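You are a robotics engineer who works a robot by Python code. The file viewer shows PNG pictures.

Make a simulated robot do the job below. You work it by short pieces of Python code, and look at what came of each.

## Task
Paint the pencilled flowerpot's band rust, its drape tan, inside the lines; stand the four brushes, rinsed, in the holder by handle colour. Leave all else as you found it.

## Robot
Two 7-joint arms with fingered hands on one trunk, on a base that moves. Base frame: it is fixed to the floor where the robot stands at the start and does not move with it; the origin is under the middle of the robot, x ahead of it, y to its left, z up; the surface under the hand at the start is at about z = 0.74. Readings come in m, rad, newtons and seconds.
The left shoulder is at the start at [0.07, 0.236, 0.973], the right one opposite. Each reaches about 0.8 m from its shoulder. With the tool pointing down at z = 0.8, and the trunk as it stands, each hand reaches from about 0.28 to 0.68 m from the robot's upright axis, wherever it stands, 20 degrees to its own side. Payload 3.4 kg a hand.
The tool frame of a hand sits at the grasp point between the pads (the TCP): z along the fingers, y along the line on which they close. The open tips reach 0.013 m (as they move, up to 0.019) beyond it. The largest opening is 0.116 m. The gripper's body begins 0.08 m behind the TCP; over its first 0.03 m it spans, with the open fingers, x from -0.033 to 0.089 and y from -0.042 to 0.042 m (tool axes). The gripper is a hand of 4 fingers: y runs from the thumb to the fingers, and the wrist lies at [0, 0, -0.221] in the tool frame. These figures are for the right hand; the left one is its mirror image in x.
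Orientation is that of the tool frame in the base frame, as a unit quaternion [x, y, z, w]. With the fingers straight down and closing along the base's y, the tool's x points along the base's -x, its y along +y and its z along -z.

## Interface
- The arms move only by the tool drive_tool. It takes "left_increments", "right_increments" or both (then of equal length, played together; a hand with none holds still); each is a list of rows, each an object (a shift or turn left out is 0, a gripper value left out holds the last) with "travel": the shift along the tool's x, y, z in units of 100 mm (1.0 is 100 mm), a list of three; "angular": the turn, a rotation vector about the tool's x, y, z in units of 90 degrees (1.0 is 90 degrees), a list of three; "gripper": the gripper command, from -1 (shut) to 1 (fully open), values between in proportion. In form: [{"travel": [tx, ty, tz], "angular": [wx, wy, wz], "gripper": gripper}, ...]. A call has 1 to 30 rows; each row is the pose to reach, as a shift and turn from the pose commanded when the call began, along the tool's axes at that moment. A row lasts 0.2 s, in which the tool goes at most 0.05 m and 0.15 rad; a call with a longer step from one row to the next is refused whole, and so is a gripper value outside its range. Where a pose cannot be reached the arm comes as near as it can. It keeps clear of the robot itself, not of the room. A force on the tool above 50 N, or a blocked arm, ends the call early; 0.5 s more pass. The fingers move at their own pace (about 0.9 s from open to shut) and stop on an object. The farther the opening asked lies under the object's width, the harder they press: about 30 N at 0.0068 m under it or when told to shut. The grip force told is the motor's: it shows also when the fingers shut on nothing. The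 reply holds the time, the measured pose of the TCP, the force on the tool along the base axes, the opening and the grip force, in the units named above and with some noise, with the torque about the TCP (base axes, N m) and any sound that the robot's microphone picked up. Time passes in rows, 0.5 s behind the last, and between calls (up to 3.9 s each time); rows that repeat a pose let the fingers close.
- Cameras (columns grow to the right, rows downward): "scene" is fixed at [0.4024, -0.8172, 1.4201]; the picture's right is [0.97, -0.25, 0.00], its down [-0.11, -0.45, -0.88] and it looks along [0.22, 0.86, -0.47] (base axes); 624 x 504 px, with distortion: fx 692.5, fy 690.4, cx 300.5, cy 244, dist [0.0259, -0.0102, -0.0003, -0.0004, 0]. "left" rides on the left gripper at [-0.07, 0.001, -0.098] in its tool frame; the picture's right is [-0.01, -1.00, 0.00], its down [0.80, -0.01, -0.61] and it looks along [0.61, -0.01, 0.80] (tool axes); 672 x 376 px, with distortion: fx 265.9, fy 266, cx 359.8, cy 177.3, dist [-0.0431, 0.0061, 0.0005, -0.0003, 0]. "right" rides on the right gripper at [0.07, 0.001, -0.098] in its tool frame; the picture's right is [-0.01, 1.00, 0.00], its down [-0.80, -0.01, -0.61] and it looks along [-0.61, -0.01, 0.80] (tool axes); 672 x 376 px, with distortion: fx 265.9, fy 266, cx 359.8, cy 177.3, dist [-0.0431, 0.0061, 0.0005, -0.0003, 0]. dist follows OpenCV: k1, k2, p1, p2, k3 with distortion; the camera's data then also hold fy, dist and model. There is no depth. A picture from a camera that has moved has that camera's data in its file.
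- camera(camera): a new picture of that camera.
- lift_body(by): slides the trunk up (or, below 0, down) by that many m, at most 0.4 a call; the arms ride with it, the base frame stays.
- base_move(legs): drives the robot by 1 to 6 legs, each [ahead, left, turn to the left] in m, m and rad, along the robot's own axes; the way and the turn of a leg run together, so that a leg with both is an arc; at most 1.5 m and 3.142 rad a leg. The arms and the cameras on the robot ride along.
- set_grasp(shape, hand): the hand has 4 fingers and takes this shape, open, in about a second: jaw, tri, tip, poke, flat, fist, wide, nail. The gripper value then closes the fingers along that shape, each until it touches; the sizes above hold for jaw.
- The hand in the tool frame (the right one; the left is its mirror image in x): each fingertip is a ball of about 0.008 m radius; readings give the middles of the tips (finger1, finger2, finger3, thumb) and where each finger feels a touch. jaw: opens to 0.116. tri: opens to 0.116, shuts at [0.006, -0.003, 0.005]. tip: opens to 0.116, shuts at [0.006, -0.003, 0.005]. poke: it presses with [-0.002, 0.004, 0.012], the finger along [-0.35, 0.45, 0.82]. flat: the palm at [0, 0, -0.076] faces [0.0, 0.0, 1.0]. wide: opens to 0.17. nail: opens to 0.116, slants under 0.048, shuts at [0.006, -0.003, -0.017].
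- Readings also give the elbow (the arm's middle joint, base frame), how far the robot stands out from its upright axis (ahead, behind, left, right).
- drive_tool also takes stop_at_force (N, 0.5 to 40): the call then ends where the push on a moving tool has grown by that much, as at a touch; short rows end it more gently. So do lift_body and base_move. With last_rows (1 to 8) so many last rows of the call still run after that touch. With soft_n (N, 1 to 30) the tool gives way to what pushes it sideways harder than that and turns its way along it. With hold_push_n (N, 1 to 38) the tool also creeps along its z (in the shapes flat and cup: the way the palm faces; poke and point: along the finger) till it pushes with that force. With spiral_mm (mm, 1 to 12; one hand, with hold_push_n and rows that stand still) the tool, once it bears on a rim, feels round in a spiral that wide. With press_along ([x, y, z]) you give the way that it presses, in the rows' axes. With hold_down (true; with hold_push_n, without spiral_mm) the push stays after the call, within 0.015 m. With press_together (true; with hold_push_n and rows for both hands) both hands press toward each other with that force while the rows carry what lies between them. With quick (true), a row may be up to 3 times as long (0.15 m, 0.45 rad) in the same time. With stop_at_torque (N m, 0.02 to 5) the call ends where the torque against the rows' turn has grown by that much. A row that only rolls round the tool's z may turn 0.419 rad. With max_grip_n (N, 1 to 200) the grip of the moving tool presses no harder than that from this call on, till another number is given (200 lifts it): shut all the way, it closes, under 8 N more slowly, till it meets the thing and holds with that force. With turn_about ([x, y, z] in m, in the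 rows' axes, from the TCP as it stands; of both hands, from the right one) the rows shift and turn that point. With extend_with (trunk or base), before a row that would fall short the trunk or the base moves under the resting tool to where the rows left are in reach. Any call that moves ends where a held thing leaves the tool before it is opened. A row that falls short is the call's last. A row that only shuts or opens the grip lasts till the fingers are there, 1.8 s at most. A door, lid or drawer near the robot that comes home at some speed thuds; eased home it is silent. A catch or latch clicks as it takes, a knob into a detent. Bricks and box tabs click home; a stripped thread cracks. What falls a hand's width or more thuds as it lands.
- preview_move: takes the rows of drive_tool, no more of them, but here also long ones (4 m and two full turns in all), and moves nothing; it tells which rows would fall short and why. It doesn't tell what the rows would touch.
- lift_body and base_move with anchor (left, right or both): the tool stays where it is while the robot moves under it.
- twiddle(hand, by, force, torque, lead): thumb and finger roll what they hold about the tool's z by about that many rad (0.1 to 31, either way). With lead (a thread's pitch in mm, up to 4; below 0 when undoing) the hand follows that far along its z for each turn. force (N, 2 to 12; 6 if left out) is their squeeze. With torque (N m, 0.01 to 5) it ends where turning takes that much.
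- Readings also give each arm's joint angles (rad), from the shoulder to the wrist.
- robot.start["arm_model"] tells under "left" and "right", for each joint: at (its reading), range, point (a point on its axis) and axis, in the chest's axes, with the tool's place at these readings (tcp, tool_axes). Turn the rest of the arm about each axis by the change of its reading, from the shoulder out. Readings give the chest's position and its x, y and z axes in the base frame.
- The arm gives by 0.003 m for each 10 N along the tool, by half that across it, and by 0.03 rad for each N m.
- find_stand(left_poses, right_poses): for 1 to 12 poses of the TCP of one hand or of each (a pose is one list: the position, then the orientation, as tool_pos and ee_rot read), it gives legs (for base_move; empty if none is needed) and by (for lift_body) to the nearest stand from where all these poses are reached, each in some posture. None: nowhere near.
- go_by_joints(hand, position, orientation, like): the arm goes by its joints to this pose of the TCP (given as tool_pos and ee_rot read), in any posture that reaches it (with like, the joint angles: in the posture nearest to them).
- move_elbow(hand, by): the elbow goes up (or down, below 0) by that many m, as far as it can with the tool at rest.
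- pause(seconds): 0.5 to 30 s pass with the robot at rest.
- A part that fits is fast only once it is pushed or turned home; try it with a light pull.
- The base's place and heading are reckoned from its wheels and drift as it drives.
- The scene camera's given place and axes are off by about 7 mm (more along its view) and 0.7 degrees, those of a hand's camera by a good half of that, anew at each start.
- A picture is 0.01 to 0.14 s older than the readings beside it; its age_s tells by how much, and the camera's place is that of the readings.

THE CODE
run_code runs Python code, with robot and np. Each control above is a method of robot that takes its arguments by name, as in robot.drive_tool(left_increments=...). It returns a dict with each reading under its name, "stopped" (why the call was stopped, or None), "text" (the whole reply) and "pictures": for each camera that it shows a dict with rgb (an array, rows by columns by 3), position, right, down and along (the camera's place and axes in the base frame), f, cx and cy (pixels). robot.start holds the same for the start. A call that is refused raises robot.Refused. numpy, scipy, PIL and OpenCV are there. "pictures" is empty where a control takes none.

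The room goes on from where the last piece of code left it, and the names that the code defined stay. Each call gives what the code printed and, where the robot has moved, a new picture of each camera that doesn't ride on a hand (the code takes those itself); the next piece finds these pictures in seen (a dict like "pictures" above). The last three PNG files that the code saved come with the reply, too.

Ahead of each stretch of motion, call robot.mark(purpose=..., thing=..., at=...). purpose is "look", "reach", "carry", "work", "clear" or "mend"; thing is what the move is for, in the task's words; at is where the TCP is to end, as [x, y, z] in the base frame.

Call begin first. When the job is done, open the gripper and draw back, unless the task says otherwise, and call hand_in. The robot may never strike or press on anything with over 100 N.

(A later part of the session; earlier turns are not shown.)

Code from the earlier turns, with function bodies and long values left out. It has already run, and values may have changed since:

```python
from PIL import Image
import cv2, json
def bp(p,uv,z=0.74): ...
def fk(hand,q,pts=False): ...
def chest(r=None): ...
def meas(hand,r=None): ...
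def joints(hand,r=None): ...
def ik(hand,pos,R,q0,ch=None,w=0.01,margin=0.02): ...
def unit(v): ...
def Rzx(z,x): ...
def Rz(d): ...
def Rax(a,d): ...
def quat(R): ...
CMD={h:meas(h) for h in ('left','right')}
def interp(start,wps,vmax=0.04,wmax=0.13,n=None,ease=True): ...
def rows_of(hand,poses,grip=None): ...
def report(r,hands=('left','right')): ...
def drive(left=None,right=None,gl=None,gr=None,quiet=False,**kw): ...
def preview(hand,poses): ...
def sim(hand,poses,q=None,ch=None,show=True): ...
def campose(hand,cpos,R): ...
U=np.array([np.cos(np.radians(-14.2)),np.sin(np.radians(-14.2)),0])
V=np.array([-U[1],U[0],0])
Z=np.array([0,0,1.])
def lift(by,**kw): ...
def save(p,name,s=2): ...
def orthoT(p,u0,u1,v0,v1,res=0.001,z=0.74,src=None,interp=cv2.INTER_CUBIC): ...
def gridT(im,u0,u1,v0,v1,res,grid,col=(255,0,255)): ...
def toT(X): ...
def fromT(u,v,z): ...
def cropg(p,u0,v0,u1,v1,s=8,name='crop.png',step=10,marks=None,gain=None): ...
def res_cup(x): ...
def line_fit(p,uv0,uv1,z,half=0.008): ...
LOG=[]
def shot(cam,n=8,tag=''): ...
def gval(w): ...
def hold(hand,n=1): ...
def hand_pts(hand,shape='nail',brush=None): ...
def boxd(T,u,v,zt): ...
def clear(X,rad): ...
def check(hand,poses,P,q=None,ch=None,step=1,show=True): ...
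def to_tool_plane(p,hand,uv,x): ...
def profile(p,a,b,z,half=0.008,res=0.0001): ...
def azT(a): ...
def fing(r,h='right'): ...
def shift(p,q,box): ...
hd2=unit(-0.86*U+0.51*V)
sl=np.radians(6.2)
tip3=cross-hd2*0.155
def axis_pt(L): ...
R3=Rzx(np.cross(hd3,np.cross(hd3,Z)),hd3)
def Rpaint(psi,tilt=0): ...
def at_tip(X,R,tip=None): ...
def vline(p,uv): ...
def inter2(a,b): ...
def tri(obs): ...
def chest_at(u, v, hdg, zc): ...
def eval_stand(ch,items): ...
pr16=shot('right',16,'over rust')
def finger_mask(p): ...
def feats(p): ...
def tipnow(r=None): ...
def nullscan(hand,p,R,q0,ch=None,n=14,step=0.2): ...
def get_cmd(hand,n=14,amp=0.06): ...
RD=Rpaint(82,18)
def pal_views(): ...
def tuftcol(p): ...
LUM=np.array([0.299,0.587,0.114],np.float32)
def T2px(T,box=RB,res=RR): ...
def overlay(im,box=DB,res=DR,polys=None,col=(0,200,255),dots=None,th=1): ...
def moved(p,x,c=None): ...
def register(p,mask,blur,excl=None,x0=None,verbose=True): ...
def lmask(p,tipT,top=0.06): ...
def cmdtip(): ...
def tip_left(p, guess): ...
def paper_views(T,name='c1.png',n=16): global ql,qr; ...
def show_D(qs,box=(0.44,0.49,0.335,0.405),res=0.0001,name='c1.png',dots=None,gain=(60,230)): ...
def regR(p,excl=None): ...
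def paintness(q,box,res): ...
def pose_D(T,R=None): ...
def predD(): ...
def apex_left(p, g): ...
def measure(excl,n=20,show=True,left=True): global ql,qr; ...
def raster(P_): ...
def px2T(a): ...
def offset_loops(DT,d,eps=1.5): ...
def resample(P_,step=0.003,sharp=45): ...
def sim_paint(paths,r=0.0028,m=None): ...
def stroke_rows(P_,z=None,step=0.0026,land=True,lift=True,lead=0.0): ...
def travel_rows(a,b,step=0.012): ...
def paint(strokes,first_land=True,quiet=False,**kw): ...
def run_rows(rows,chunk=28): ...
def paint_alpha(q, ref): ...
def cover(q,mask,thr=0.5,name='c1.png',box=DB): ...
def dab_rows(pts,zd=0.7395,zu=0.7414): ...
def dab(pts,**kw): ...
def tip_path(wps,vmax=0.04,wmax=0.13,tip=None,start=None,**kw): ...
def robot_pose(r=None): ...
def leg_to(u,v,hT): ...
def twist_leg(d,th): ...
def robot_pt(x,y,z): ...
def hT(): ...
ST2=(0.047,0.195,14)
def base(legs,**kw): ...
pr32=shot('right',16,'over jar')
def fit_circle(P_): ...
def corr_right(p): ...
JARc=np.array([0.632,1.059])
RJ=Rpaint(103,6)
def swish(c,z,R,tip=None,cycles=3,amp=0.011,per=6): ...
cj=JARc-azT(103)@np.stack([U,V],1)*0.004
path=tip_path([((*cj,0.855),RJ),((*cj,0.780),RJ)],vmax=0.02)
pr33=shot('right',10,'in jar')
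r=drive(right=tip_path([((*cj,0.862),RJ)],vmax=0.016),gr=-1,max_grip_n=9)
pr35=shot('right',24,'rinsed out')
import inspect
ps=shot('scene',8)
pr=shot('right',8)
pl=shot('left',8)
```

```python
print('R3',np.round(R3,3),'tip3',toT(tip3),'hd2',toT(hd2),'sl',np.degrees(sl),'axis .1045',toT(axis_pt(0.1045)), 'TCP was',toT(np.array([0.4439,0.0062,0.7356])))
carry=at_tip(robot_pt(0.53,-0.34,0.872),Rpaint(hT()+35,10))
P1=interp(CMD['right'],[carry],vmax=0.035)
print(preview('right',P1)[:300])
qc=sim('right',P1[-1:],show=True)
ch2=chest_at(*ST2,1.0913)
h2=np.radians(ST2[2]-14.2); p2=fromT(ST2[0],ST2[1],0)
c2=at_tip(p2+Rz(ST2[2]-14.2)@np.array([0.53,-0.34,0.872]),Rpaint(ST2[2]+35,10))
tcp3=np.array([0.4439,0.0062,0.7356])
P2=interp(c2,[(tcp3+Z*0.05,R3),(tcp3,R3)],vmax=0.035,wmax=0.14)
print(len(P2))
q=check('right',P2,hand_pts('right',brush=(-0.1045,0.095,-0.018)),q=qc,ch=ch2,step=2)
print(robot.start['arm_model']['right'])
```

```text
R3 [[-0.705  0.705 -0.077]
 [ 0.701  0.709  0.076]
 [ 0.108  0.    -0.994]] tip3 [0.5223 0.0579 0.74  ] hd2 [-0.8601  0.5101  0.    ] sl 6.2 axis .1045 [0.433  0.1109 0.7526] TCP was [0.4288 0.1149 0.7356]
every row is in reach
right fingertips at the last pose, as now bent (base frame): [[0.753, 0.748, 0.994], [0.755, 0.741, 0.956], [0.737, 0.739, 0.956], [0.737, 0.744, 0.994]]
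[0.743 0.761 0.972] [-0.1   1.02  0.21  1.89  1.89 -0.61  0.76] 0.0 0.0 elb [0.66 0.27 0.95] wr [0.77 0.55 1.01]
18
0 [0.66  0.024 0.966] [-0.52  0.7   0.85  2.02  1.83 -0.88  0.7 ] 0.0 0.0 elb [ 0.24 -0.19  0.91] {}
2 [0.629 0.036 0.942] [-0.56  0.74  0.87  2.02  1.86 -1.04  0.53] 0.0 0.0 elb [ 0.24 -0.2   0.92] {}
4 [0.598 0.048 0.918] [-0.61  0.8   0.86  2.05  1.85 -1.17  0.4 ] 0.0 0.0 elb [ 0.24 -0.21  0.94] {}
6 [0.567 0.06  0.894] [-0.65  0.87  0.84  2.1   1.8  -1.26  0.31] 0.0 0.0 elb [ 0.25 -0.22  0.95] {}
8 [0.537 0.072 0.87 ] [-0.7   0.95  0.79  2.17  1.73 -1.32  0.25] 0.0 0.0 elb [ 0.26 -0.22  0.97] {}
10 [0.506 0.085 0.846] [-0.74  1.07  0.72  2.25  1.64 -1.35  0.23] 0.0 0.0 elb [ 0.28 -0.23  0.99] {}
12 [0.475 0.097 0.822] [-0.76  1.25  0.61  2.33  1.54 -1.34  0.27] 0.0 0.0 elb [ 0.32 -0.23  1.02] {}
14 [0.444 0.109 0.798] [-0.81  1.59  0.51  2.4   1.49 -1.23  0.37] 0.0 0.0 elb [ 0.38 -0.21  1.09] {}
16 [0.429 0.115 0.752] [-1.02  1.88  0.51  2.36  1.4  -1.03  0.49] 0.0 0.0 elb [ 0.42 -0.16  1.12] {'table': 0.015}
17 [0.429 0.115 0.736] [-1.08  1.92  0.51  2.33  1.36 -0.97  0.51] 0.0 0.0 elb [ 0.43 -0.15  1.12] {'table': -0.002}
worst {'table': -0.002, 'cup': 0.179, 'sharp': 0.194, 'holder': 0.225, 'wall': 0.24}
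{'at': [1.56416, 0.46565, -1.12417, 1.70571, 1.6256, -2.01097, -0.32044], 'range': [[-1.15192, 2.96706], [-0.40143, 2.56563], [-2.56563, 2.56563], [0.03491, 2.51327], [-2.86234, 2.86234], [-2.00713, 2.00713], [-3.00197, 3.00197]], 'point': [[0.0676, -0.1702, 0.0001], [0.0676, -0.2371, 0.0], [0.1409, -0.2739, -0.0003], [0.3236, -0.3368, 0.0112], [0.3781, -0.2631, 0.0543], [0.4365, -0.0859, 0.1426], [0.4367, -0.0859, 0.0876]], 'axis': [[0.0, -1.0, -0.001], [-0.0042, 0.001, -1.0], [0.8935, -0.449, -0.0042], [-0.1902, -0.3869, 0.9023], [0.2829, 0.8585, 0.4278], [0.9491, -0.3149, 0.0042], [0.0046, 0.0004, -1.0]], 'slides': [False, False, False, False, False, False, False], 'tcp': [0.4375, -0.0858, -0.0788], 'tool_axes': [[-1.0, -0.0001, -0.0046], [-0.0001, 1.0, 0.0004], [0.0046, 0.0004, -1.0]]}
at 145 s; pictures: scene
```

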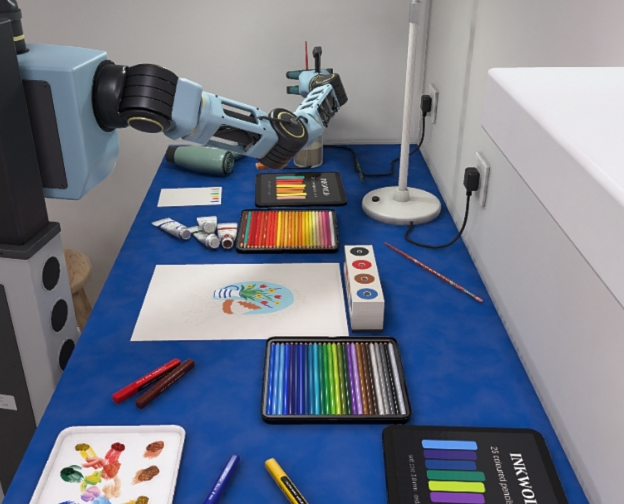

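```python
ch2=chest_at(ST2[0],ST2[1],ST2[2]-14.2,1.0913)
q=check('right',P2,hand_pts('right',brush=(-0.1045,0.095,-0.018)),q=qc,ch=ch2,step=2)
P3=interp((tcp3,R3),[(tcp3+Z*0.05,R3),at_tip(fromT(0.3965,-0.031,0.80),RD),at_tip(fromT(0.3965,-0.031,0.745),RD)],vmax=0.035,wmax=0.14)
print(len(P3)); q=check('right',P3,hand_pts('right',brush=(-0.1045,0.095,-0.018)),q=q,ch=ch2,step=2)
for p in LOG[-60:]:
    r=p['read']; print(p['cam'],p['tag'],r['time'],np.round(toT(np.array(r['right_tool_pos'])),3),r['right_joint angles'],r.get('right_touch') and [t[2] for t in r['right_touch']],r['right_grasp_force'])
```

```text
elb [ 0.14 -0.29  1.09] {'table': 0.018}
15 [0.403 0.018 0.839] [ 1.46  1.98 -2.17  2.16  2.84 -0.84 -0.51] 0.0 0.0 elb [ 0.15 -0.29  1.08] {'table': 0.001}
worst {'table': 0.001, 'cup': 0.221, 'sharp': 0.287, 'holder': 0.23, 'wall': 0.406}
right regrip shut 52.9 [0.428 0.115 0.736] [1.23, 0.272, -1.566, 1.457, 1.353, -1.405, 0.401] [-0.0178, -0.0178, -0.0182, -0.0189] 10.2
left rest 52.9 [0.428 0.115 0.736] [1.23, 0.272, -1.566, 1.457, 1.353, -1.405, 0.401] [-0.0178, -0.0178, -0.0182, -0.0189] 10.2
right regrip shut 52.9 [0.428 0.115 0.736] [1.23, 0.272, -1.566, 1.457, 1.353, -1.405, 0.401] [-0.0178, -0.0178, -0.0182, -0.0189] 10.2
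right regrip lifted 54.2 [0.429 0.116 0.775] [1.283, 0.291, -1.517, 1.518, 1.393, -1.48, 0.431] [-0.018, -0.0174, -0.0185, -0.0184] 10.6
left post before base move 54.2 [0.429 0.116 0.775] [1.283, 0.291, -1.517, 1.518, 1.393, -1.48, 0.431] [-0.018, -0.0174, -0.0185, -0.0184] 10.6
right after base 59.0 [0.429 0.113 0.776] [1.215, 1.026, -1.527, 2.201, 1.367, -1.428, 0.387] [-0.0184, -0.0177, -0.0182, -0.0179] 10.5
left post after base move 59.0 [0.429 0.113 0.776] [1.215, 1.026, -1.527, 2.201, 1.367, -1.428, 0.387] [-0.0184, -0.0177, -0.0182, -0.0179] 10.5
right over rust 63.3 [0.401 0.033 0.878] [1.827, 2.29, -2.525, 2.244, 2.88, -0.881, -0.59] [-0.0177, -0.0177, -0.0181, -0.0183] 10.1
left over rust 63.3 [0.401 0.033 0.878] [1.827, 2.29, -2.525, 2.244, 2.88, -0.881, -0.59] [-0.0177, -0.0177, -0.0181, -0.0183] 10.1
scene over rust 63.3 [0.401 0.033 0.878] [1.827, 2.29, -2.525, 2.244, 2.88, -0.881, -0.59] [-0.0177, -0.0177, -0.0181, -0.0183] 10.1
right in rust 64.0 [0.4   0.032 0.873] [1.841, 2.286, -2.546, 2.227, 2.88, -0.888, -0.604] [-0.0176, -0.0179, -0.0176, -0.0184] 9.8
left in rust 64.0 [0.4   0.032 0.873] [1.841, 2.286, -2.546, 2.227, 2.88, -0.888, -0.604] [-0.0176, -0.0179, -0.0176, -0.0184] 9.8
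scene in rust 64.0 [0.4   0.032 0.873] [1.841, 2.286, -2.546, 2.227, 2.88, -0.888, -0.604] [-0.0176, -0.0179, -0.0176, -0.0184] 9.8
right  65.7 [0.401 0.062 0.839] [1.768, 2.009, -2.433, 2.262, 2.628, -0.724, -0.325] [-0.018, -0.0178, -0.0185, -0.0173] 10.3
left  65.7 [0.401 0.062 0.839] [1.768, 2.009, -2.433, 2.262, 2.628, -0.724, -0.325] [-0.018, -0.0178, -0.0185, -0.0173] 10.3
scene  65.7 [0.401 0.062 0.839] [1.768, 2.009, -2.433, 2.262, 2.628, -0.724, -0.325] [-0.018, -0.0178, -0.0185, -0.0173] 10.3
right  66.5 [0.404 0.066 0.838] [1.784, 1.986, -2.454, 2.253, 2.641, -0.709, -0.332] [-0.0185, -0.018, -0.0175, -0.0179] 9.9
left  66.5 [0.404 0.066 0.838] [1.784, 1.986, -2.454, 2.253, 2.641, -0.709, -0.332] [-0.0185, -0.018, -0.0175, -0.0179] 9.9
scene  66.5 [0.404 0.066 0.838] [1.784, 1.986, -2.454, 2.253, 2.641, -0.709, -0.332] [-0.0185, -0.018, -0.0175, -0.0179] 9.9
right before band 69.7 [0.442 0.345 0.869] [0.408, 0.754, -1.031, 1.991, 2.461, -0.223, -0.171] [-0.0176, -0.0179, -0.018, -0.0174] 9.9
left before band 69.7 [0.442 0.345 0.869] [0.408, 0.754, -1.031, 1.991, 2.461, -0.223, -0.171] [-0.0176, -0.0179, -0.018, -0.0174] 9.9
right over band 72.1 [0.462 0.384 0.848] [0.473, 0.588, -1.066, 1.798, 2.424, -0.253, -0.168] [-0.0187, -0.0175, -0.018, -0.0182] 10.0
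left over band 72.1 [0.462 0.384 0.848] [0.473, 0.588, -1.066, 1.798, 2.424, -0.253, -0.168] [-0.0187, -0.0175, -0.018, -0.0182] 10.0
right  73.0 [0.462 0.382 0.843] [0.447, 0.579, -1.047, 1.784, 2.423, -0.274, -0.188] [-0.0177, -0.0175, -0.0181, -0.0174] 9.6
left  73.0 [0.462 0.382 0.843] [0.447, 0.579, -1.047, 1.784, 2.423, -0.274, -0.188] [-0.0177, -0.0175, -0.0181, -0.0174] 9.6
right  75.6 [0.463 0.39  0.844] [0.469, 0.55, -1.063, 1.758, 2.412, -0.264, -0.176] [-0.0186, -0.0181, -0.0192, -0.0185] 17.9
left  75.6 [0.463 0.39  0.844] [0.469, 0.55, -1.063, 1.758, 2.412, -0.264, -0.176] [-0.0186, -0.0181, -0.0192, -0.0185] 17.9
right  76.9 [0.466 0.401 0.843] [0.489, 0.522, -1.075, 1.73, 2.405, -0.258, -0.168] [-0.0188, -0.0194, -0.019, -0.0196] 18.0
left  76.9 [0.466 0.401 0.843] [0.489, 0.522, -1.075, 1.73, 2.405, -0.258, -0.168] [-0.0188, -0.0194, -0.019, -0.0196] 18.0
right  77.7 [0.467 0.402 0.847] [0.503, 0.524, -1.082, 1.735, 2.403, -0.25, -0.154] [-0.0186, -0.0186, -0.0194, -0.0186] 17.5
left  77.7 [0.467 0.402 0.847] [0.503, 0.524, -1.082, 1.735, 2.403, -0.25, -0.154] [-0.0186, -0.0186, -0.0194, -0.0186] 17.5
right  79.0 [0.468 0.365 0.847] [0.428, 0.625, -1.007, 1.81, 2.416, -0.305, -0.164] [-0.0193, -0.019, -0.0186, -0.0189] 18.8
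left  79.0 [0.468 0.365 0.847] [0.428, 0.625, -1.007, 1.81, 2.416, -0.305, -0.164] [-0.0193, -0.019, -0.0186, -0.0189] 18.8
right  79.9 [0.467 0.366 0.844] [0.417, 0.616, -1.004, 1.801, 2.412, -0.311, -0.175] [-0.0196, -0.0184, -0.0195, -0.0184] 18.2
left  79.9 [0.467 0.366 0.844] [0.417, 0.616, -1.004, 1.801, 2.412, -0.311, -0.175] [-0.0196, -0.0184, -0.0195, -0.0184] 18.2
right  80.8 [0.466 0.368 0.844] [0.421, 0.607, -1.009, 1.798, 2.409, -0.305, -0.173] [-0.0189, -0.0194, -0.0186, -0.0188] 17.9
left  80.8 [0.466 0.368 0.844] [0.421, 0.607, -1.009, 1.798, 2.409, -0.305, -0.173] [-0.0189, -0.0194, -0.0186, -0.0188] 17.9
right  82.0 [0.461 0.376 0.845] [0.428, 0.592, -1.03, 1.801, 2.393, -0.279, -0.164] [-0.0197, -0.0189, -0.0186, -0.0192] 18.5
left  82.0 [0.461 0.376 0.845] [0.428, 0.592, -1.03, 1.801, 2.393, -0.279, -0.164] [-0.0197, -0.0189, -0.0186, -0.0192] 18.5
right  86.0 [0.471 0.402 0.846] [0.515, 0.522, -1.084, 1.721, 2.423, -0.258, -0.168] [-0.0192, -0.0197, -0.0198, -0.0192] 18.3
left  86.0 [0.471 0.402 0.846] [0.515, 0.522, -1.084, 1.721, 2.423, -0.258, -0.168] [-0.0192, -0.0197, -0.0198, -0.0192] 18.3
right  89.2 [0.468 0.381 0.845] [0.463, 0.581, -1.045, 1.778, 2.419, -0.278, -0.169] [-0.0184, -0.0188, -0.0193, -0.0195] 17.8
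left  89.2 [0.468 0.381 0.845] [0.463, 0.581, -1.045, 1.778, 2.419, -0.278, -0.169] [-0.0184, -0.0188, -0.0193, -0.0195] 17.8
right  98.2 [0.474 0.36  0.845] [0.421, 0.63, -0.988, 1.799, 2.416, -0.33, -0.164] [-0.019, -0.0187, -0.0186, -0.0189] 18.0
left  98.2 [0.474 0.36  0.845] [0.421, 0.63, -0.988, 1.799, 2.416, -0.33, -0.164] [-0.019, -0.0187, -0.0186, -0.0189] 18.0
right  108.5 [0.44  0.336 0.868] [0.37, 0.771, -0.997, 2.012, 2.419, -0.237, -0.136] [-0.0189, -0.0193, -0.0188, -0.0182] 17.8
left  108.5 [0.44  0.336 0.868] [0.37, 0.771, -0.997, 2.012, 2.419, -0.237, -0.136] [-0.0189, -0.0193, -0.0188, -0.0182] 17.8
right  123.0 [0.44  0.337 0.871] [0.38, 0.773, -1.002, 2.018, 2.405, -0.232, -0.113] [-0.0185, -0.0193, -0.0191, -0.0194] 18.3
left  123.0 [0.44  0.337 0.871] [0.38, 0.773, -1.002, 2.018, 2.405, -0.232, -0.113] [-0.0185, -0.0193, -0.0191, -0.0194] 18.3
right over cup 127.7 [ 0.676 -0.273  0.959] [-0.609, 1.019, 0.789, 1.503, 2.407, -0.607, 0.271] [-0.0189, -0.0187, -0.0193, -0.0188] 17.7
right over cup 127.7 [ 0.676 -0.273  0.959] [-0.609, 1.019, 0.789, 1.503, 2.407, -0.607, 0.271] [-0.0189, -0.0187, -0.0193, -0.0188] 17.7
scene  127.7 [ 0.676 -0.273  0.959] [-0.609, 1.019, 0.789, 1.503, 2.407, -0.607, 0.271] [-0.0189, -0.0187, -0.0193, -0.0188] 17.7
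right passing holder 131.9 [0.738 0.345 0.971] [-0.284, 1.337, 0.173, 1.916, 2.442, -0.339, 0.417] [-0.0178, -0.0195, -0.0187, -0.0178] 18.3
right over jar 136.4 [0.606 1.07  0.967] [0.829, 0.892, -0.595, 1.176, 1.981, -0.522, 0.609] [-0.0184, -0.0196, -0.0186, -0.018] 18.0
right in jar 139.2 [0.626 1.083 0.882] [0.775, 0.614, -0.335, 0.768, 2.14, -0.675, 0.045] [-0.017, -0.0176, -0.0183, -0.0172] 10.6
right rinsed 144.0 [0.628 1.083 0.917] [0.792, 0.696, -0.417, 0.878, 2.143, -0.625, 0.176] [-0.0168, -0.0173, -0.0176, -0.0169] 10.8
right rinsed out 145.3 [0.627 1.085 0.964] [0.845, 0.77, -0.478, 0.983, 2.072, -0.595, 0.365] [-0.016, -0.0177, -0.018, -0.0154] 9.2
scene  145.3 [0.627 1.085 0.964] [0.845, 0.77, -0.478, 0.983, 2.072, -0.595, 0.365] [-0.016, -0.0177, -0.018, -0.0154] 9.2
right  145.3 [0.627 1.085 0.964] [0.845, 0.77, -0.478, 0.983, 2.072, -0.595, 0.365] [-0.016, -0.0177, -0.018, -0.0154] 9.2
left  145.3 [0.627 1.085 0.964] [0.845, 0.77, -0.478, 0.983, 2.072, -0.595, 0.365] [-0.016, -0.0177, -0.018, -0.0154] 9.2
at 145 s; pictures: none, as the robot has not moved
```

```python
q=check('right',P2,hand_pts('right',brush=(-0.1045,0.095,-0.018)),q=qc,ch=ch2,step=2)
q=check('right',P3,hand_pts('right',brush=(-0.1045,0.095,-0.018)),q=q,ch=ch2,step=2)
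ims=[]
for p in LOG:
    if p['cam']=='right' and p['read']['time'] in (69.7,79.0,98.2,123.0,127.7,131.9,136.4,139.2,144.0,145.3):
        a=np.clip(p['rgbf'][120:345,325:390],0,255).astype(np.uint8); ims.append(cv2.resize(a,None,fx=2.5,fy=2.5,interpolation=cv2.INTER_CUBIC)); print(p['read']['time'],end=' ')
Image.fromarray(np.hstack(ims)).save('c1.png')
```

```text
0 [0.66  0.024 0.966] [-0.09  1.02  0.2   1.89  1.9  -0.65  0.71] 0.0 0.0 elb [ 0.24 -0.24  0.95] {}
2 [0.629 0.036 0.942] [-0.09  1.06  0.19  1.89  1.93 -0.83  0.54] 0.0 0.0 elb [ 0.24 -0.25  0.96] {}
4 [0.598 0.048 0.918] [-0.06  1.13  0.13  1.91  1.92 -0.96  0.41] 0.0 0.0 elb [ 0.25 -0.25  0.97] {}
6 [0.567 0.06  0.894] [ 0.03  1.19 -0.    1.95  1.87 -1.07  0.34] 0.0 0.0 elb [ 0.26 -0.26  0.99] {}
8 [0.537 0.072 0.87 ] [ 0.18  1.19 -0.17  2.    1.75 -1.21  0.3 ] 0.0 0.0 elb [ 0.28 -0.25  0.99] {}
10 [0.506 0.085 0.846] [ 0.33  1.13 -0.35  2.07  1.59 -1.37  0.29] 0.0 0.0 elb [ 0.29 -0.24  0.98] {}
12 [0.475 0.097 0.822] [ 0.46  1.04 -0.52  2.13  1.41 -1.55  0.28] 0.0 0.0 elb [ 0.31 -0.22  0.97] {}
14 [0.444 0.109 0.798] [ 0.56  0.92 -0.72  2.18  1.24 -1.72  0.27] 0.0 0.0 elb [ 0.33 -0.19  0.95] {}
16 [0.429 0.115 0.752] [ 0.55  0.85 -0.87  2.15  1.08 -1.73  0.23] 0.0 0.0 elb [ 0.33 -0.18  0.93] {'table': 0.015}
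17 [0.429 0.115 0.736] [ 0.53  0.85 -0.89  2.12  1.05 -1.69  0.21] 0.0 0.0 elb [ 0.33 -0.18  0.93] {'table': -0.002}
worst {'table': -0.002, 'cup': 0.179, 'sharp': 0.194, 'holder': 0.225, 'wall': 0.24}
0 [0.429 0.115 0.752] [ 0.55  0.85 -0.87  2.15  1.08 -1.73  0.23] 0.0 0.0 elb [ 0.33 -0.18  0.93] {'table': 0.015}
2 [0.427 0.107 0.795] [ 0.53  0.95 -0.72  2.22  1.27 -1.71  0.29] 0.0 0.0 elb [ 0.33 -0.2   0.95] {'table': 0.048}
4 [0.422 0.09  0.813] [ 0.33  1.16 -0.5   2.26  1.51 -1.47  0.3 ] 0.0 0.0 elb [ 0.29 -0.24  0.98] {'table': 0.047}
6 [0.418 0.074 0.831] [ 0.13  1.54 -0.41  2.27  1.91 -1.04  0.18] 0.0 0.0 elb [ 0.26 -0.28  1.08] {'table': 0.045}
8 [0.414 0.058 0.849] [ 0.3   1.83 -0.75  2.27  2.44 -0.77 -0.18] 0.0 0.0 elb [ 0.24 -0.28  1.15] {'table': 0.044}
10 [0.41  0.042 0.868] [ 0.49  1.94 -1.06  2.27  2.84 -0.76 -0.48] 0.0 0.0 elb [ 0.21 -0.28  1.16] {'table': 0.046}
12 [0.405 0.025 0.886] [ 1.15  2.01 -1.71  2.27  2.84 -0.85 -0.4 ] 0.0 0.0 elb [ 0.15 -0.29  1.12] {}
14 [0.403 0.018 0.855] [ 1.41  2.01 -2.07  2.2   2.84 -0.85 -0.47] 0.0 0.0 elb [ 0.14 -0.29  1.09] {'table': 0.018}
15 [0.403 0.018 0.839] [ 1.46  1.98 -2.17  2.16  2.84 -0.84 -0.51] 0.0 0.0 elb [ 0.15 -0.29  1.08] {'table': 0.001}
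worst {'table': 0.001, 'cup': 0.221, 'sharp': 0.287, 'holder': 0.23, 'wall': 0.406}
69.7 79.0 98.2 123.0 127.7 127.7 131.9 136.4 139.2 144.0 145.3 145.3
at 145 s; pictures: c1.png
```

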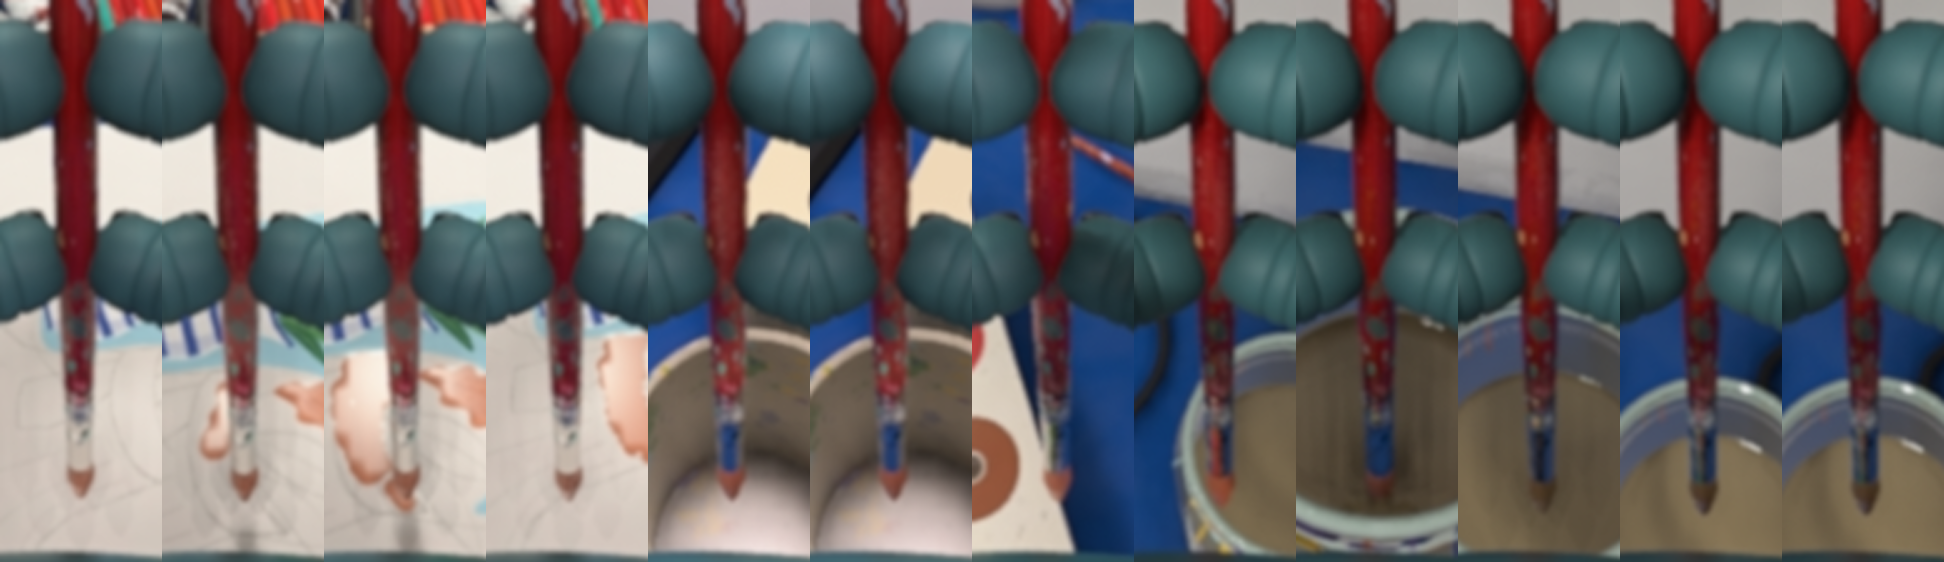

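```python
robot.mark(purpose='carry',thing='rinsed red brush, back to the drawing',at=[float(x) for x in c2[0]])
r=drive(right=P1,quiet=True); print(r['stopped'],r.get('right_touch'))
r=base([twist_leg(*leg_to(*ST2))]); fing(r)
CMD['right']=get_cmd('right')[:2]
pl=shot('left',16,'back at ST2'); pr=shot('right',8,'back at ST2')
save(pl,'l.png'); save(pr,'r.png')
print(cmdtip())
```

```text
None [[0.015, 0.0032, -0.0116], [-0.0194, 0.0035, -0.0192], [-0.0179, -0.0031, -0.0173], [0.0186, -0.0034, -0.0133]]
t 150.3 stopped None
  left [0.3963 0.4102 0.8254] dp mm [0.  2.3 0.9] drot [ 0.001 -0.001 -0.001] F [-0.2, -0.9, -0.4] w 0.1157 gf 0.0 q [-0.991, 0.649, 0.494, 2.189, 2.246, -0.958, -0.124]
  right [ 0.6472 -0.1459  0.9741] dp mm [-0.2 -4.8  2.4] drot [ 0.    -0.002 -0.002] F [-0.1, -0.4, 0.0] w 0.0017 gf 9.0 q [-0.284, 1.319, 0.194, 1.899, 2.423, -0.372, 0.424]
robot T [0.0394 0.1873 0.    ] heading 14.830253574643905 [0.087, 0.1704, 1.0949]
  w 0.0017 gf 9.0 meanF None 
  tips [[0.0191, 0.0068, -0.0186], [-0.0199, 0.0084, -0.019], [-0.0186, -0.0092, -0.0179], [0.0191, -0.007, -0.0195]] 
  touch [[0.0145, 0.0029, -0.0131], [-0.0187, 0.0033, -0.0194], [-0.0182, -0.0027, -0.0179], [0.0179, -0.0031, -0.0134]]
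[ 0.6412 -0.0086  0.874 ]
at 150 s; pictures: scene, l.png, r.png
```

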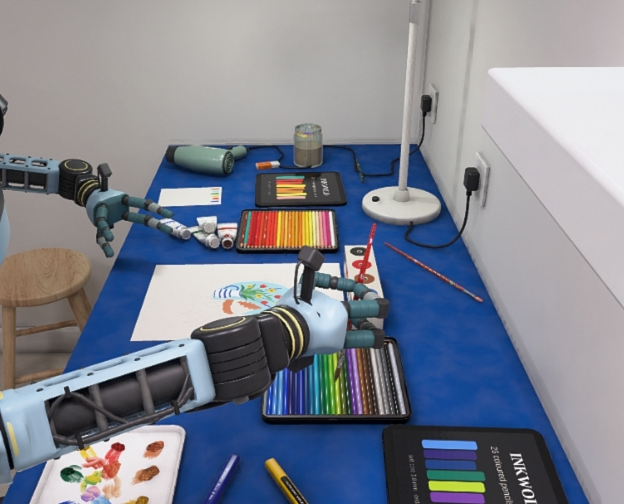

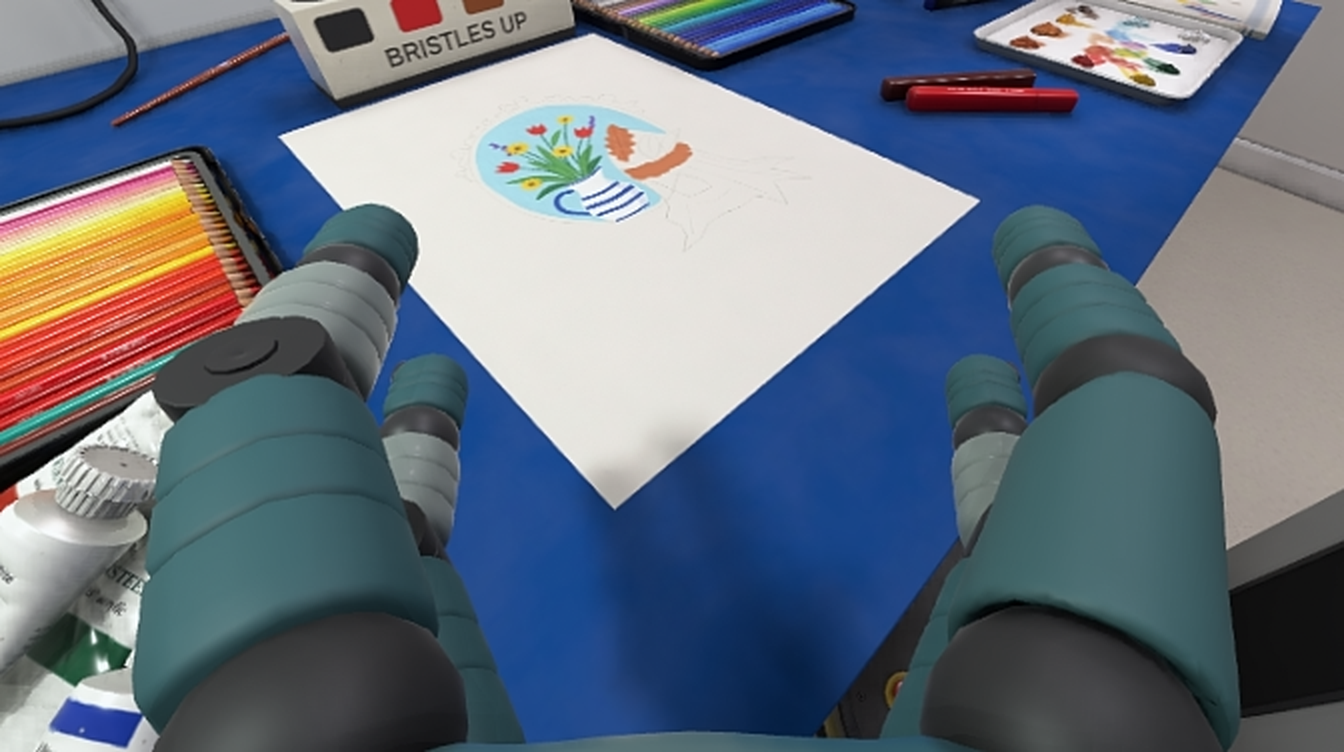

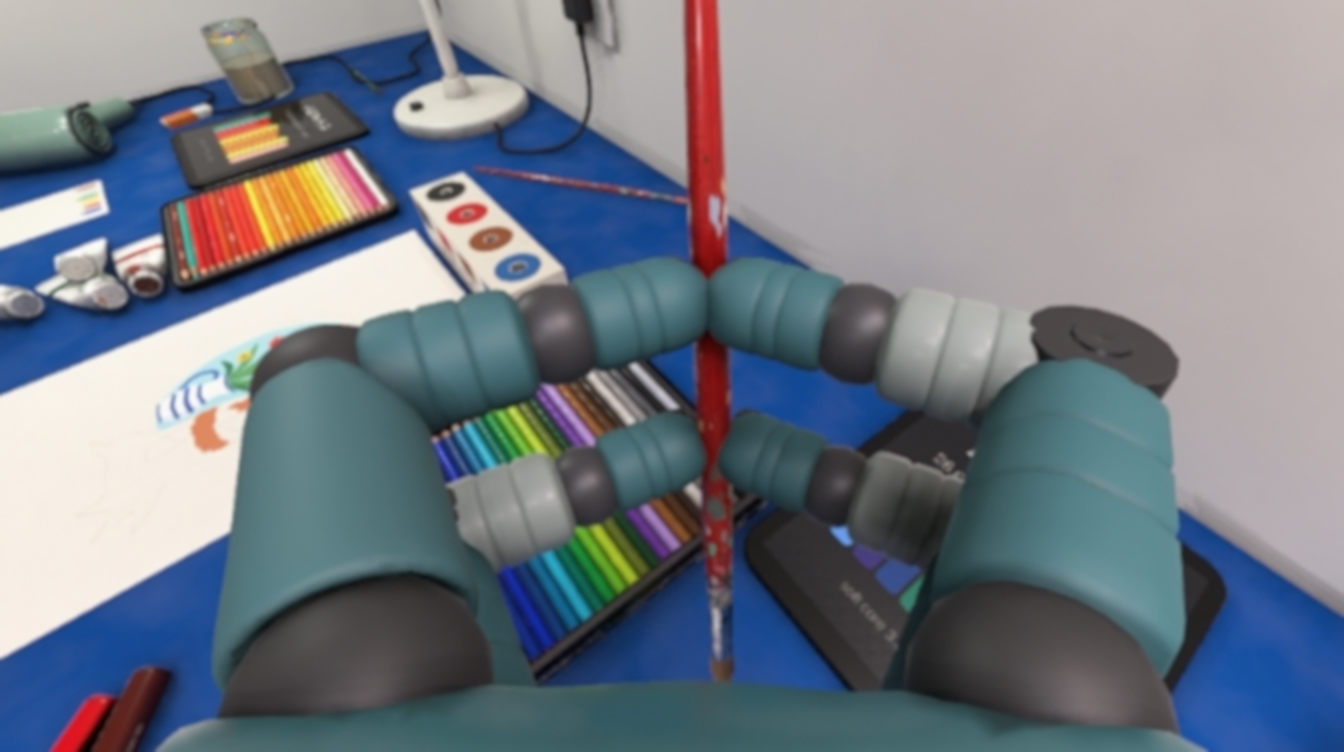

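```python
old=[p for p in LOG if p['cam']=='left' and p['read']['time']==123.0][-1]
def homog_shift(a,b,mask=None):
    sift=cv2.SIFT_create(); ga=np.clip(a['rgbf']@LUM,0,255).astype(np.uint8); gb=np.clip(b['rgbf']@LUM,0,255).astype(np.uint8)
    ka,da=sift.detectAndCompute(cv2.resize(ga,None,fx=2,fy=2,interpolation=cv2.INTER_CUBIC),None); kb,db=sift.detectAndCompute(cv2.resize(gb,None,fx=2,fy=2,interpolation=cv2.INTER_CUBIC),None)
    ms=[m for m,n in cv2.BFMatcher().knnMatch(da,db,k=2) if m.distance<0.75*n.distance]
    A=np.array([ka[m.queryIdx].pt for m in ms])/2-0.25; B=np.array([kb[m.trainIdx].pt for m in ms])/2-0.25
    k=np.linalg.norm(A-B,axis=1)>1.0; A,B=A[k],B[k]
    XA=np.array([toT(bp(a,x,0.742))[...,:2].ravel() for x in A]); XB=np.array([toT(bp(b,x,0.742))[...,:2].ravel() for x in B])
    k=(XA[:,0]>0.23)&(XA[:,0]<0.9)&(np.abs(XA[:,1]-0.3)<0.5); XA,XB=XA[k],XB[k]
    M,inl=cv2.estimateAffinePartial2D(XA*1000,XB*1000,ransacReprojThreshold=2.0); M=M.copy(); M[:,2]/=1000
    print('inliers',int(inl.sum()),len(XA),'scale',np.hypot(*M[:,0]),'rot',np.degrees(np.arctan2(M[1,0],M[0,0])))
    return M
M2=homog_shift(old,pl)
f2=lambda x:M2@np.r_[x[:2],1]
for n,x in dict(cross=(0.389,0.137),tan=(0.3965,-0.031),band=(0.46,0.37),holder=(0.70,0.37)).items(): print(n,np.round((f2(x)-x)*1000,1))
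print(old['position'],pl['position'])
a=orthoT(old,0.25,0.55,-0.1,0.3,res=0.0005,z=0.747); b=orthoT(pl,0.25,0.55,-0.1,0.3,res=0.0005,z=0.747)
Image.fromarray(np.hstack([gridT(a,0.25,0.55,-0.1,0.3,0.0005,0.05),gridT(b,0.25,0.55,-0.1,0.3,0.0005,0.05)])).save('c1.png')
```

```text
inliers 309 565 scale 0.9992007191428687 rot 0.07282222287703204
cross [-0.2  3.7]
tan [-0.   3.9]
band [-0.6  3.6]
holder [-0.8  3.9]
[0.3679 0.4779 0.9111] [0.3539 0.4787 0.913 ]
at 150 s; pictures: c1.png
```

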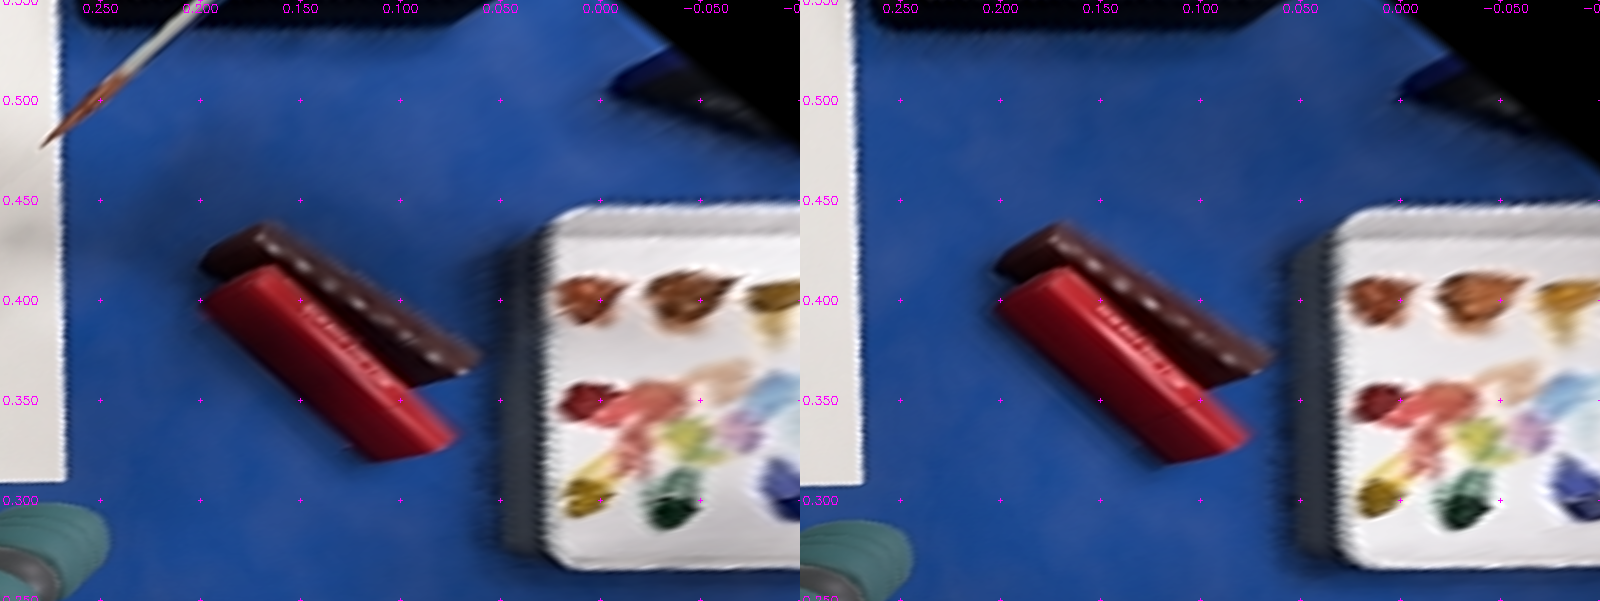

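```python
p0=[p for p in LOG if p['cam']=='right' and p['read']['time']==69.7][-1]
print(to_tool_plane(p0,'right',(357,306),-0.0855), to_tool_plane(pr,'right',(361,329.5),-0.0845))
cropg(pr,320,280,400,350,s=10,name='c1.png')
sh=fromT(0,0.0035,0)
def lay_pose(ang,yaw=0.0,dz=0.001):
    # brush axis in the tool frame passes the far pads; ang = how far the handle end points outward
    d=unit(np.array([np.cos(np.radians(ang)),np.tan(np.radians(yaw)),np.sin(np.radians(ang))]))
    Rb=Rzx(np.array([0,0,1.])-d*d[2],d)  # brush frame in tool
    R=R3@Rb.T; far=np.array([-0.019,0.0003,-0.0188])
    return axis_pt(0.0855)+sh+Z*dz-R@far,R
LP=lay_pose(10.4,-1.5); print(toT(LP[0]),np.round(LP[1],3))
PL=interp(CMD['right'],[(LP[0]+Z*0.035,LP[1])],vmax=0.038,wmax=0.14)
PL+=[(LP[0]+Z*z,LP[1]) for z in (0.02,0.009,0.003,0)]
print(len(PL),preview('right',PL)[:300])
q=check('right',PL,hand_pts('right',brush=(-0.1045,0.095,-0.018)),step=3)
```

```text
[[-0.0855 -0.0016 -0.0218]] [[-0.0845  0.001  -0.0341]]
[0.429  0.117  0.7389] [[-0.66   0.723 -0.202]
 [ 0.695  0.69   0.202]
 [ 0.286 -0.008 -0.958]]
20 every row is in reach
right fingertips at the last pose, as now bent (base frame): [[0.441, 0.022, 0.763], [0.467, -0.003, 0.752], [0.455, -0.015, 0.751], [0.431, 0.013, 0.763]]
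0 [0.657 0.023 0.967] [-0.24  1.33  0.14  1.89  2.41 -0.42  0.39] 0.0 0.0 elb [ 0.25 -0.28  1.03] {}
3 [0.61  0.042 0.927] [-0.15  1.38  0.02  1.87  2.36 -0.69  0.22] 0.0 0.0 elb [ 0.26 -0.28  1.04] {}
6 [0.563 0.062 0.887] [ 0.14  1.33 -0.24  1.89  2.1  -0.96  0.2 ] 0.0 0.0 elb [ 0.27 -0.27  1.03] {}
9 [0.515 0.081 0.847] [ 0.37  1.21 -0.44  1.94  1.81 -1.23  0.21] 0.0 0.0 elb [ 0.29 -0.25  1.  ] {}
12 [0.468 0.101 0.807] [ 0.53  1.05 -0.66  2.01  1.55 -1.49  0.2 ] 0.0 0.0 elb [ 0.32 -0.22  0.97] {'table': 0.035}
15 [0.429 0.117 0.774] [ 0.63  0.89 -0.86  2.04  1.34 -1.68  0.2 ] 0.0 0.0 elb [ 0.34 -0.18  0.95] {'table': 0.017}
18 [0.429 0.117 0.742] [ 0.59  0.87 -0.9   2.    1.28 -1.62  0.16] 0.0 0.0 elb [ 0.34 -0.18  0.94] {'table': -0.015}
19 [0.429 0.117 0.739] [ 0.59  0.87 -0.9   1.99  1.27 -1.61  0.15] 0.0 0.0 elb [ 0.34 -0.18  0.94] {'table': -0.018}
worst {'table': -0.018, 'cup': 0.176, 'sharp': 0.195, 'holder': 0.22, 'wall': 0.242}
at 150 s; pictures: scene, c1.png
```

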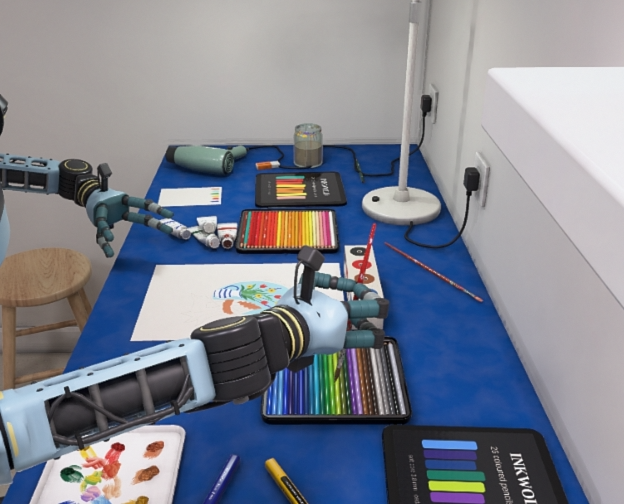

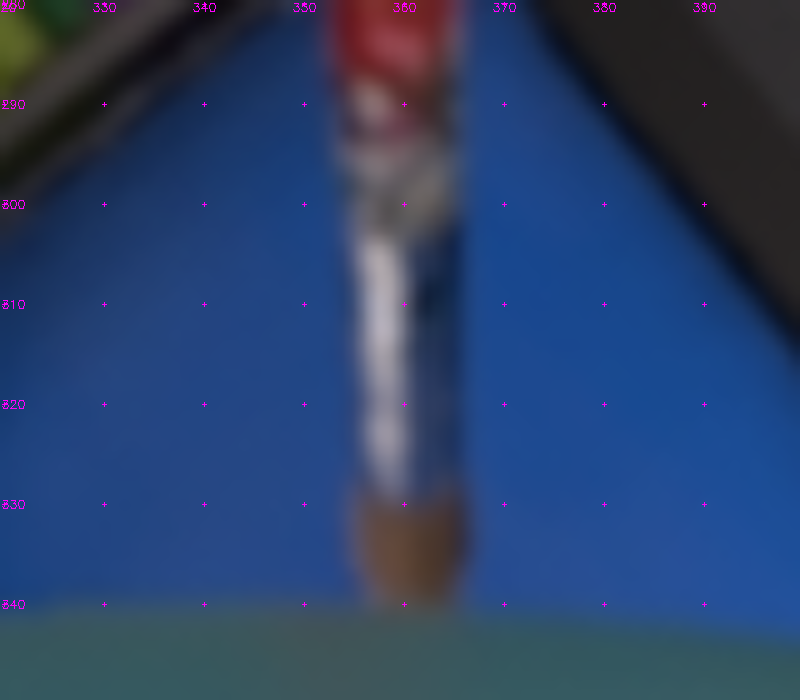

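```python
LP=lay_pose(10.6,-2.0)
PL=interp(CMD['right'],[(LP[0]+Z*0.035,LP[1])],vmax=0.038,wmax=0.14)
PL+=[(LP[0]+Z*z,LP[1]) for z in (0.02,0.009,0.003,0)]
robot.mark(purpose='mend',thing='red brush, re-seated on the marker after it crept in the fingers',at=[float(x) for x in LP[0]])
r=drive(right=PL); fing(r); print(r['text'][-200:])
pl=shot('left',8,'lay2'); pr=shot('right',8,'lay2'); save(pr,'r.png'); cropg(pl,380,0,560,100,s=7,name='c1.png',step=20)
```

```text
t 153.9 stopped stopped in row 16 (right hand): the held thing left the tool; the commanded pose is now the measured one
  right [0.4521 0.0017 0.7812] dp mm [ 7.4 -6.6 42.2] drot [ 0.043 -0.005 -0.049] F [-0.1, 0.6, 0.9] w 0.0026 gf 8.8 q [0.604, 0.937, -0.799, 2.053, 1.391, -1.646, 0.201]
  w 0.0026 gf 8.8 meanF None 
  tips [[0.0194, 0.0055, -0.0195], [-0.0199, 0.0084, -0.019], [-0.0198, -0.0086, -0.0195], [0.0188, -0.0066, -0.0197]] 
  touch [None, [-0.0194, 0.0045, -0.0184], [-0.0189, -0.003, -0.0188], None]
941]
chest axes: [[0.9999, 0.0116, -0.0009], [-0.0116, 0.9999, 0.0002], [0.0009, -0.0002, 1.0]]
stopped in row 16 (right hand): the held thing left the tool; the commanded pose is now the measured one
at 154 s; pictures: scene, r.png, c1.png
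```

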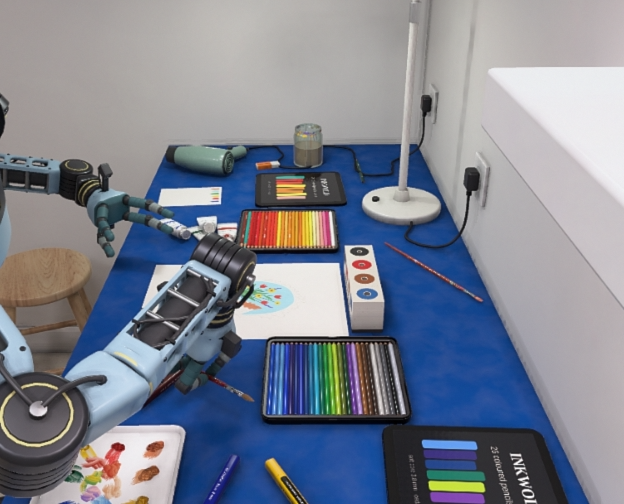

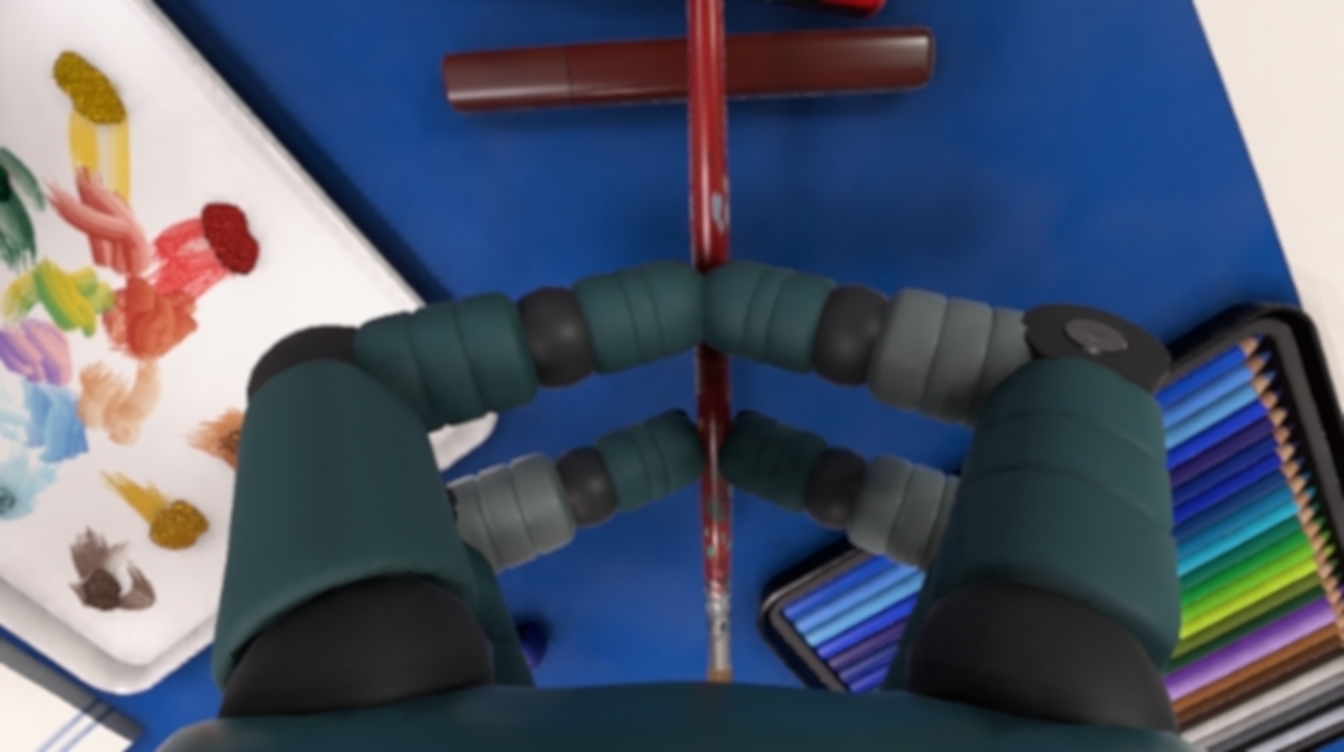

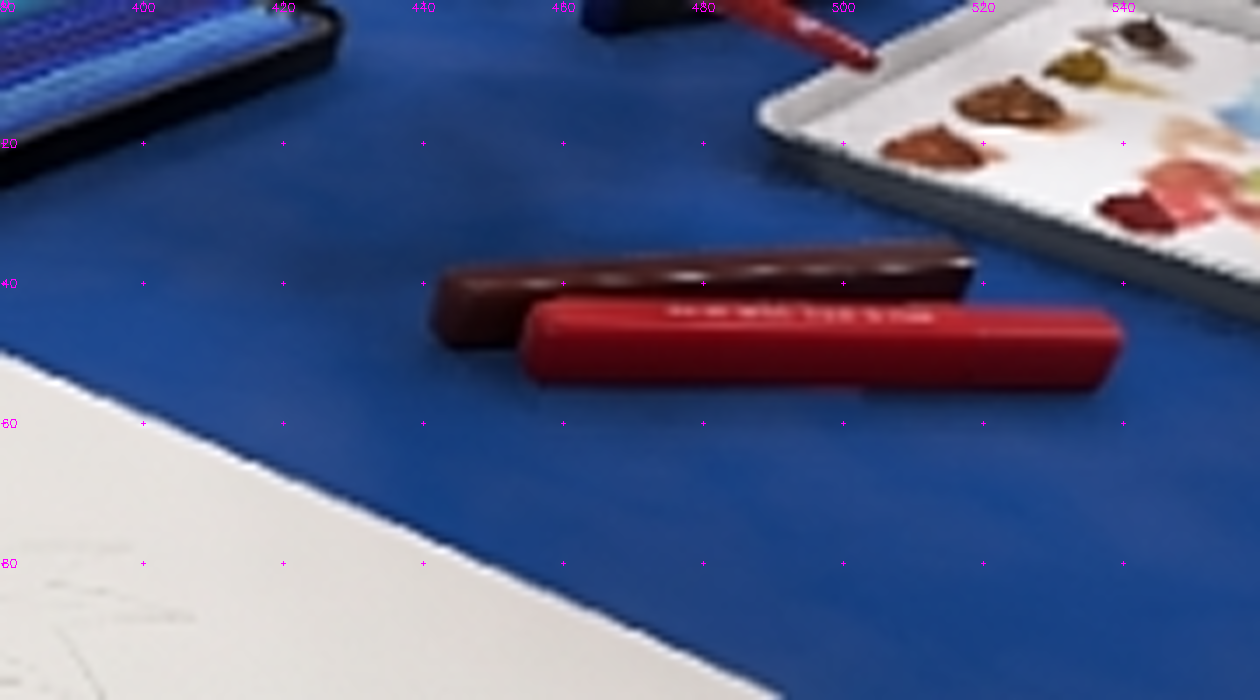

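```python
LP=lay_pose(12,-1.5,dz=0.0012)
PL=interp(CMD['right'],[(LP[0]+Z*0.008,LP[1])],vmax=0.018,wmax=0.1,ease=False)+[(LP[0]+Z*z,LP[1]) for z in (0.003,0,0)]
r=drive(right=PL); fing(r)
pl=shot('left',8,'lay2'); pr=shot('right',8,'lay2'); save(pr,'r.png'); cropg(pl,380,0,560,100,s=7,name='c1.png',step=20)
```

```text
t 155.3 stopped None
  right [0.4437 0.0092 0.7404] dp mm [-0.7  0.8  0.6] drot [ 0.006  0.009 -0.007] F [0.4, 0.8, -0.2] w 0.0026 gf 8.4 q [0.569, 0.888, -0.871, 1.99, 1.312, -1.614, 0.14]
  w 0.0026 gf 8.4 meanF None 
  tips [[0.0194, 0.0055, -0.0195], [-0.0199, 0.0084, -0.019], [-0.0198, -0.0086, -0.0195], [0.0188, -0.0066, -0.0197]] 
  touch [None, [-0.0194, 0.0049, -0.0203], [-0.0179, -0.0025, -0.0189], None]
at 155 s; pictures: scene, r.png, c1.png
```

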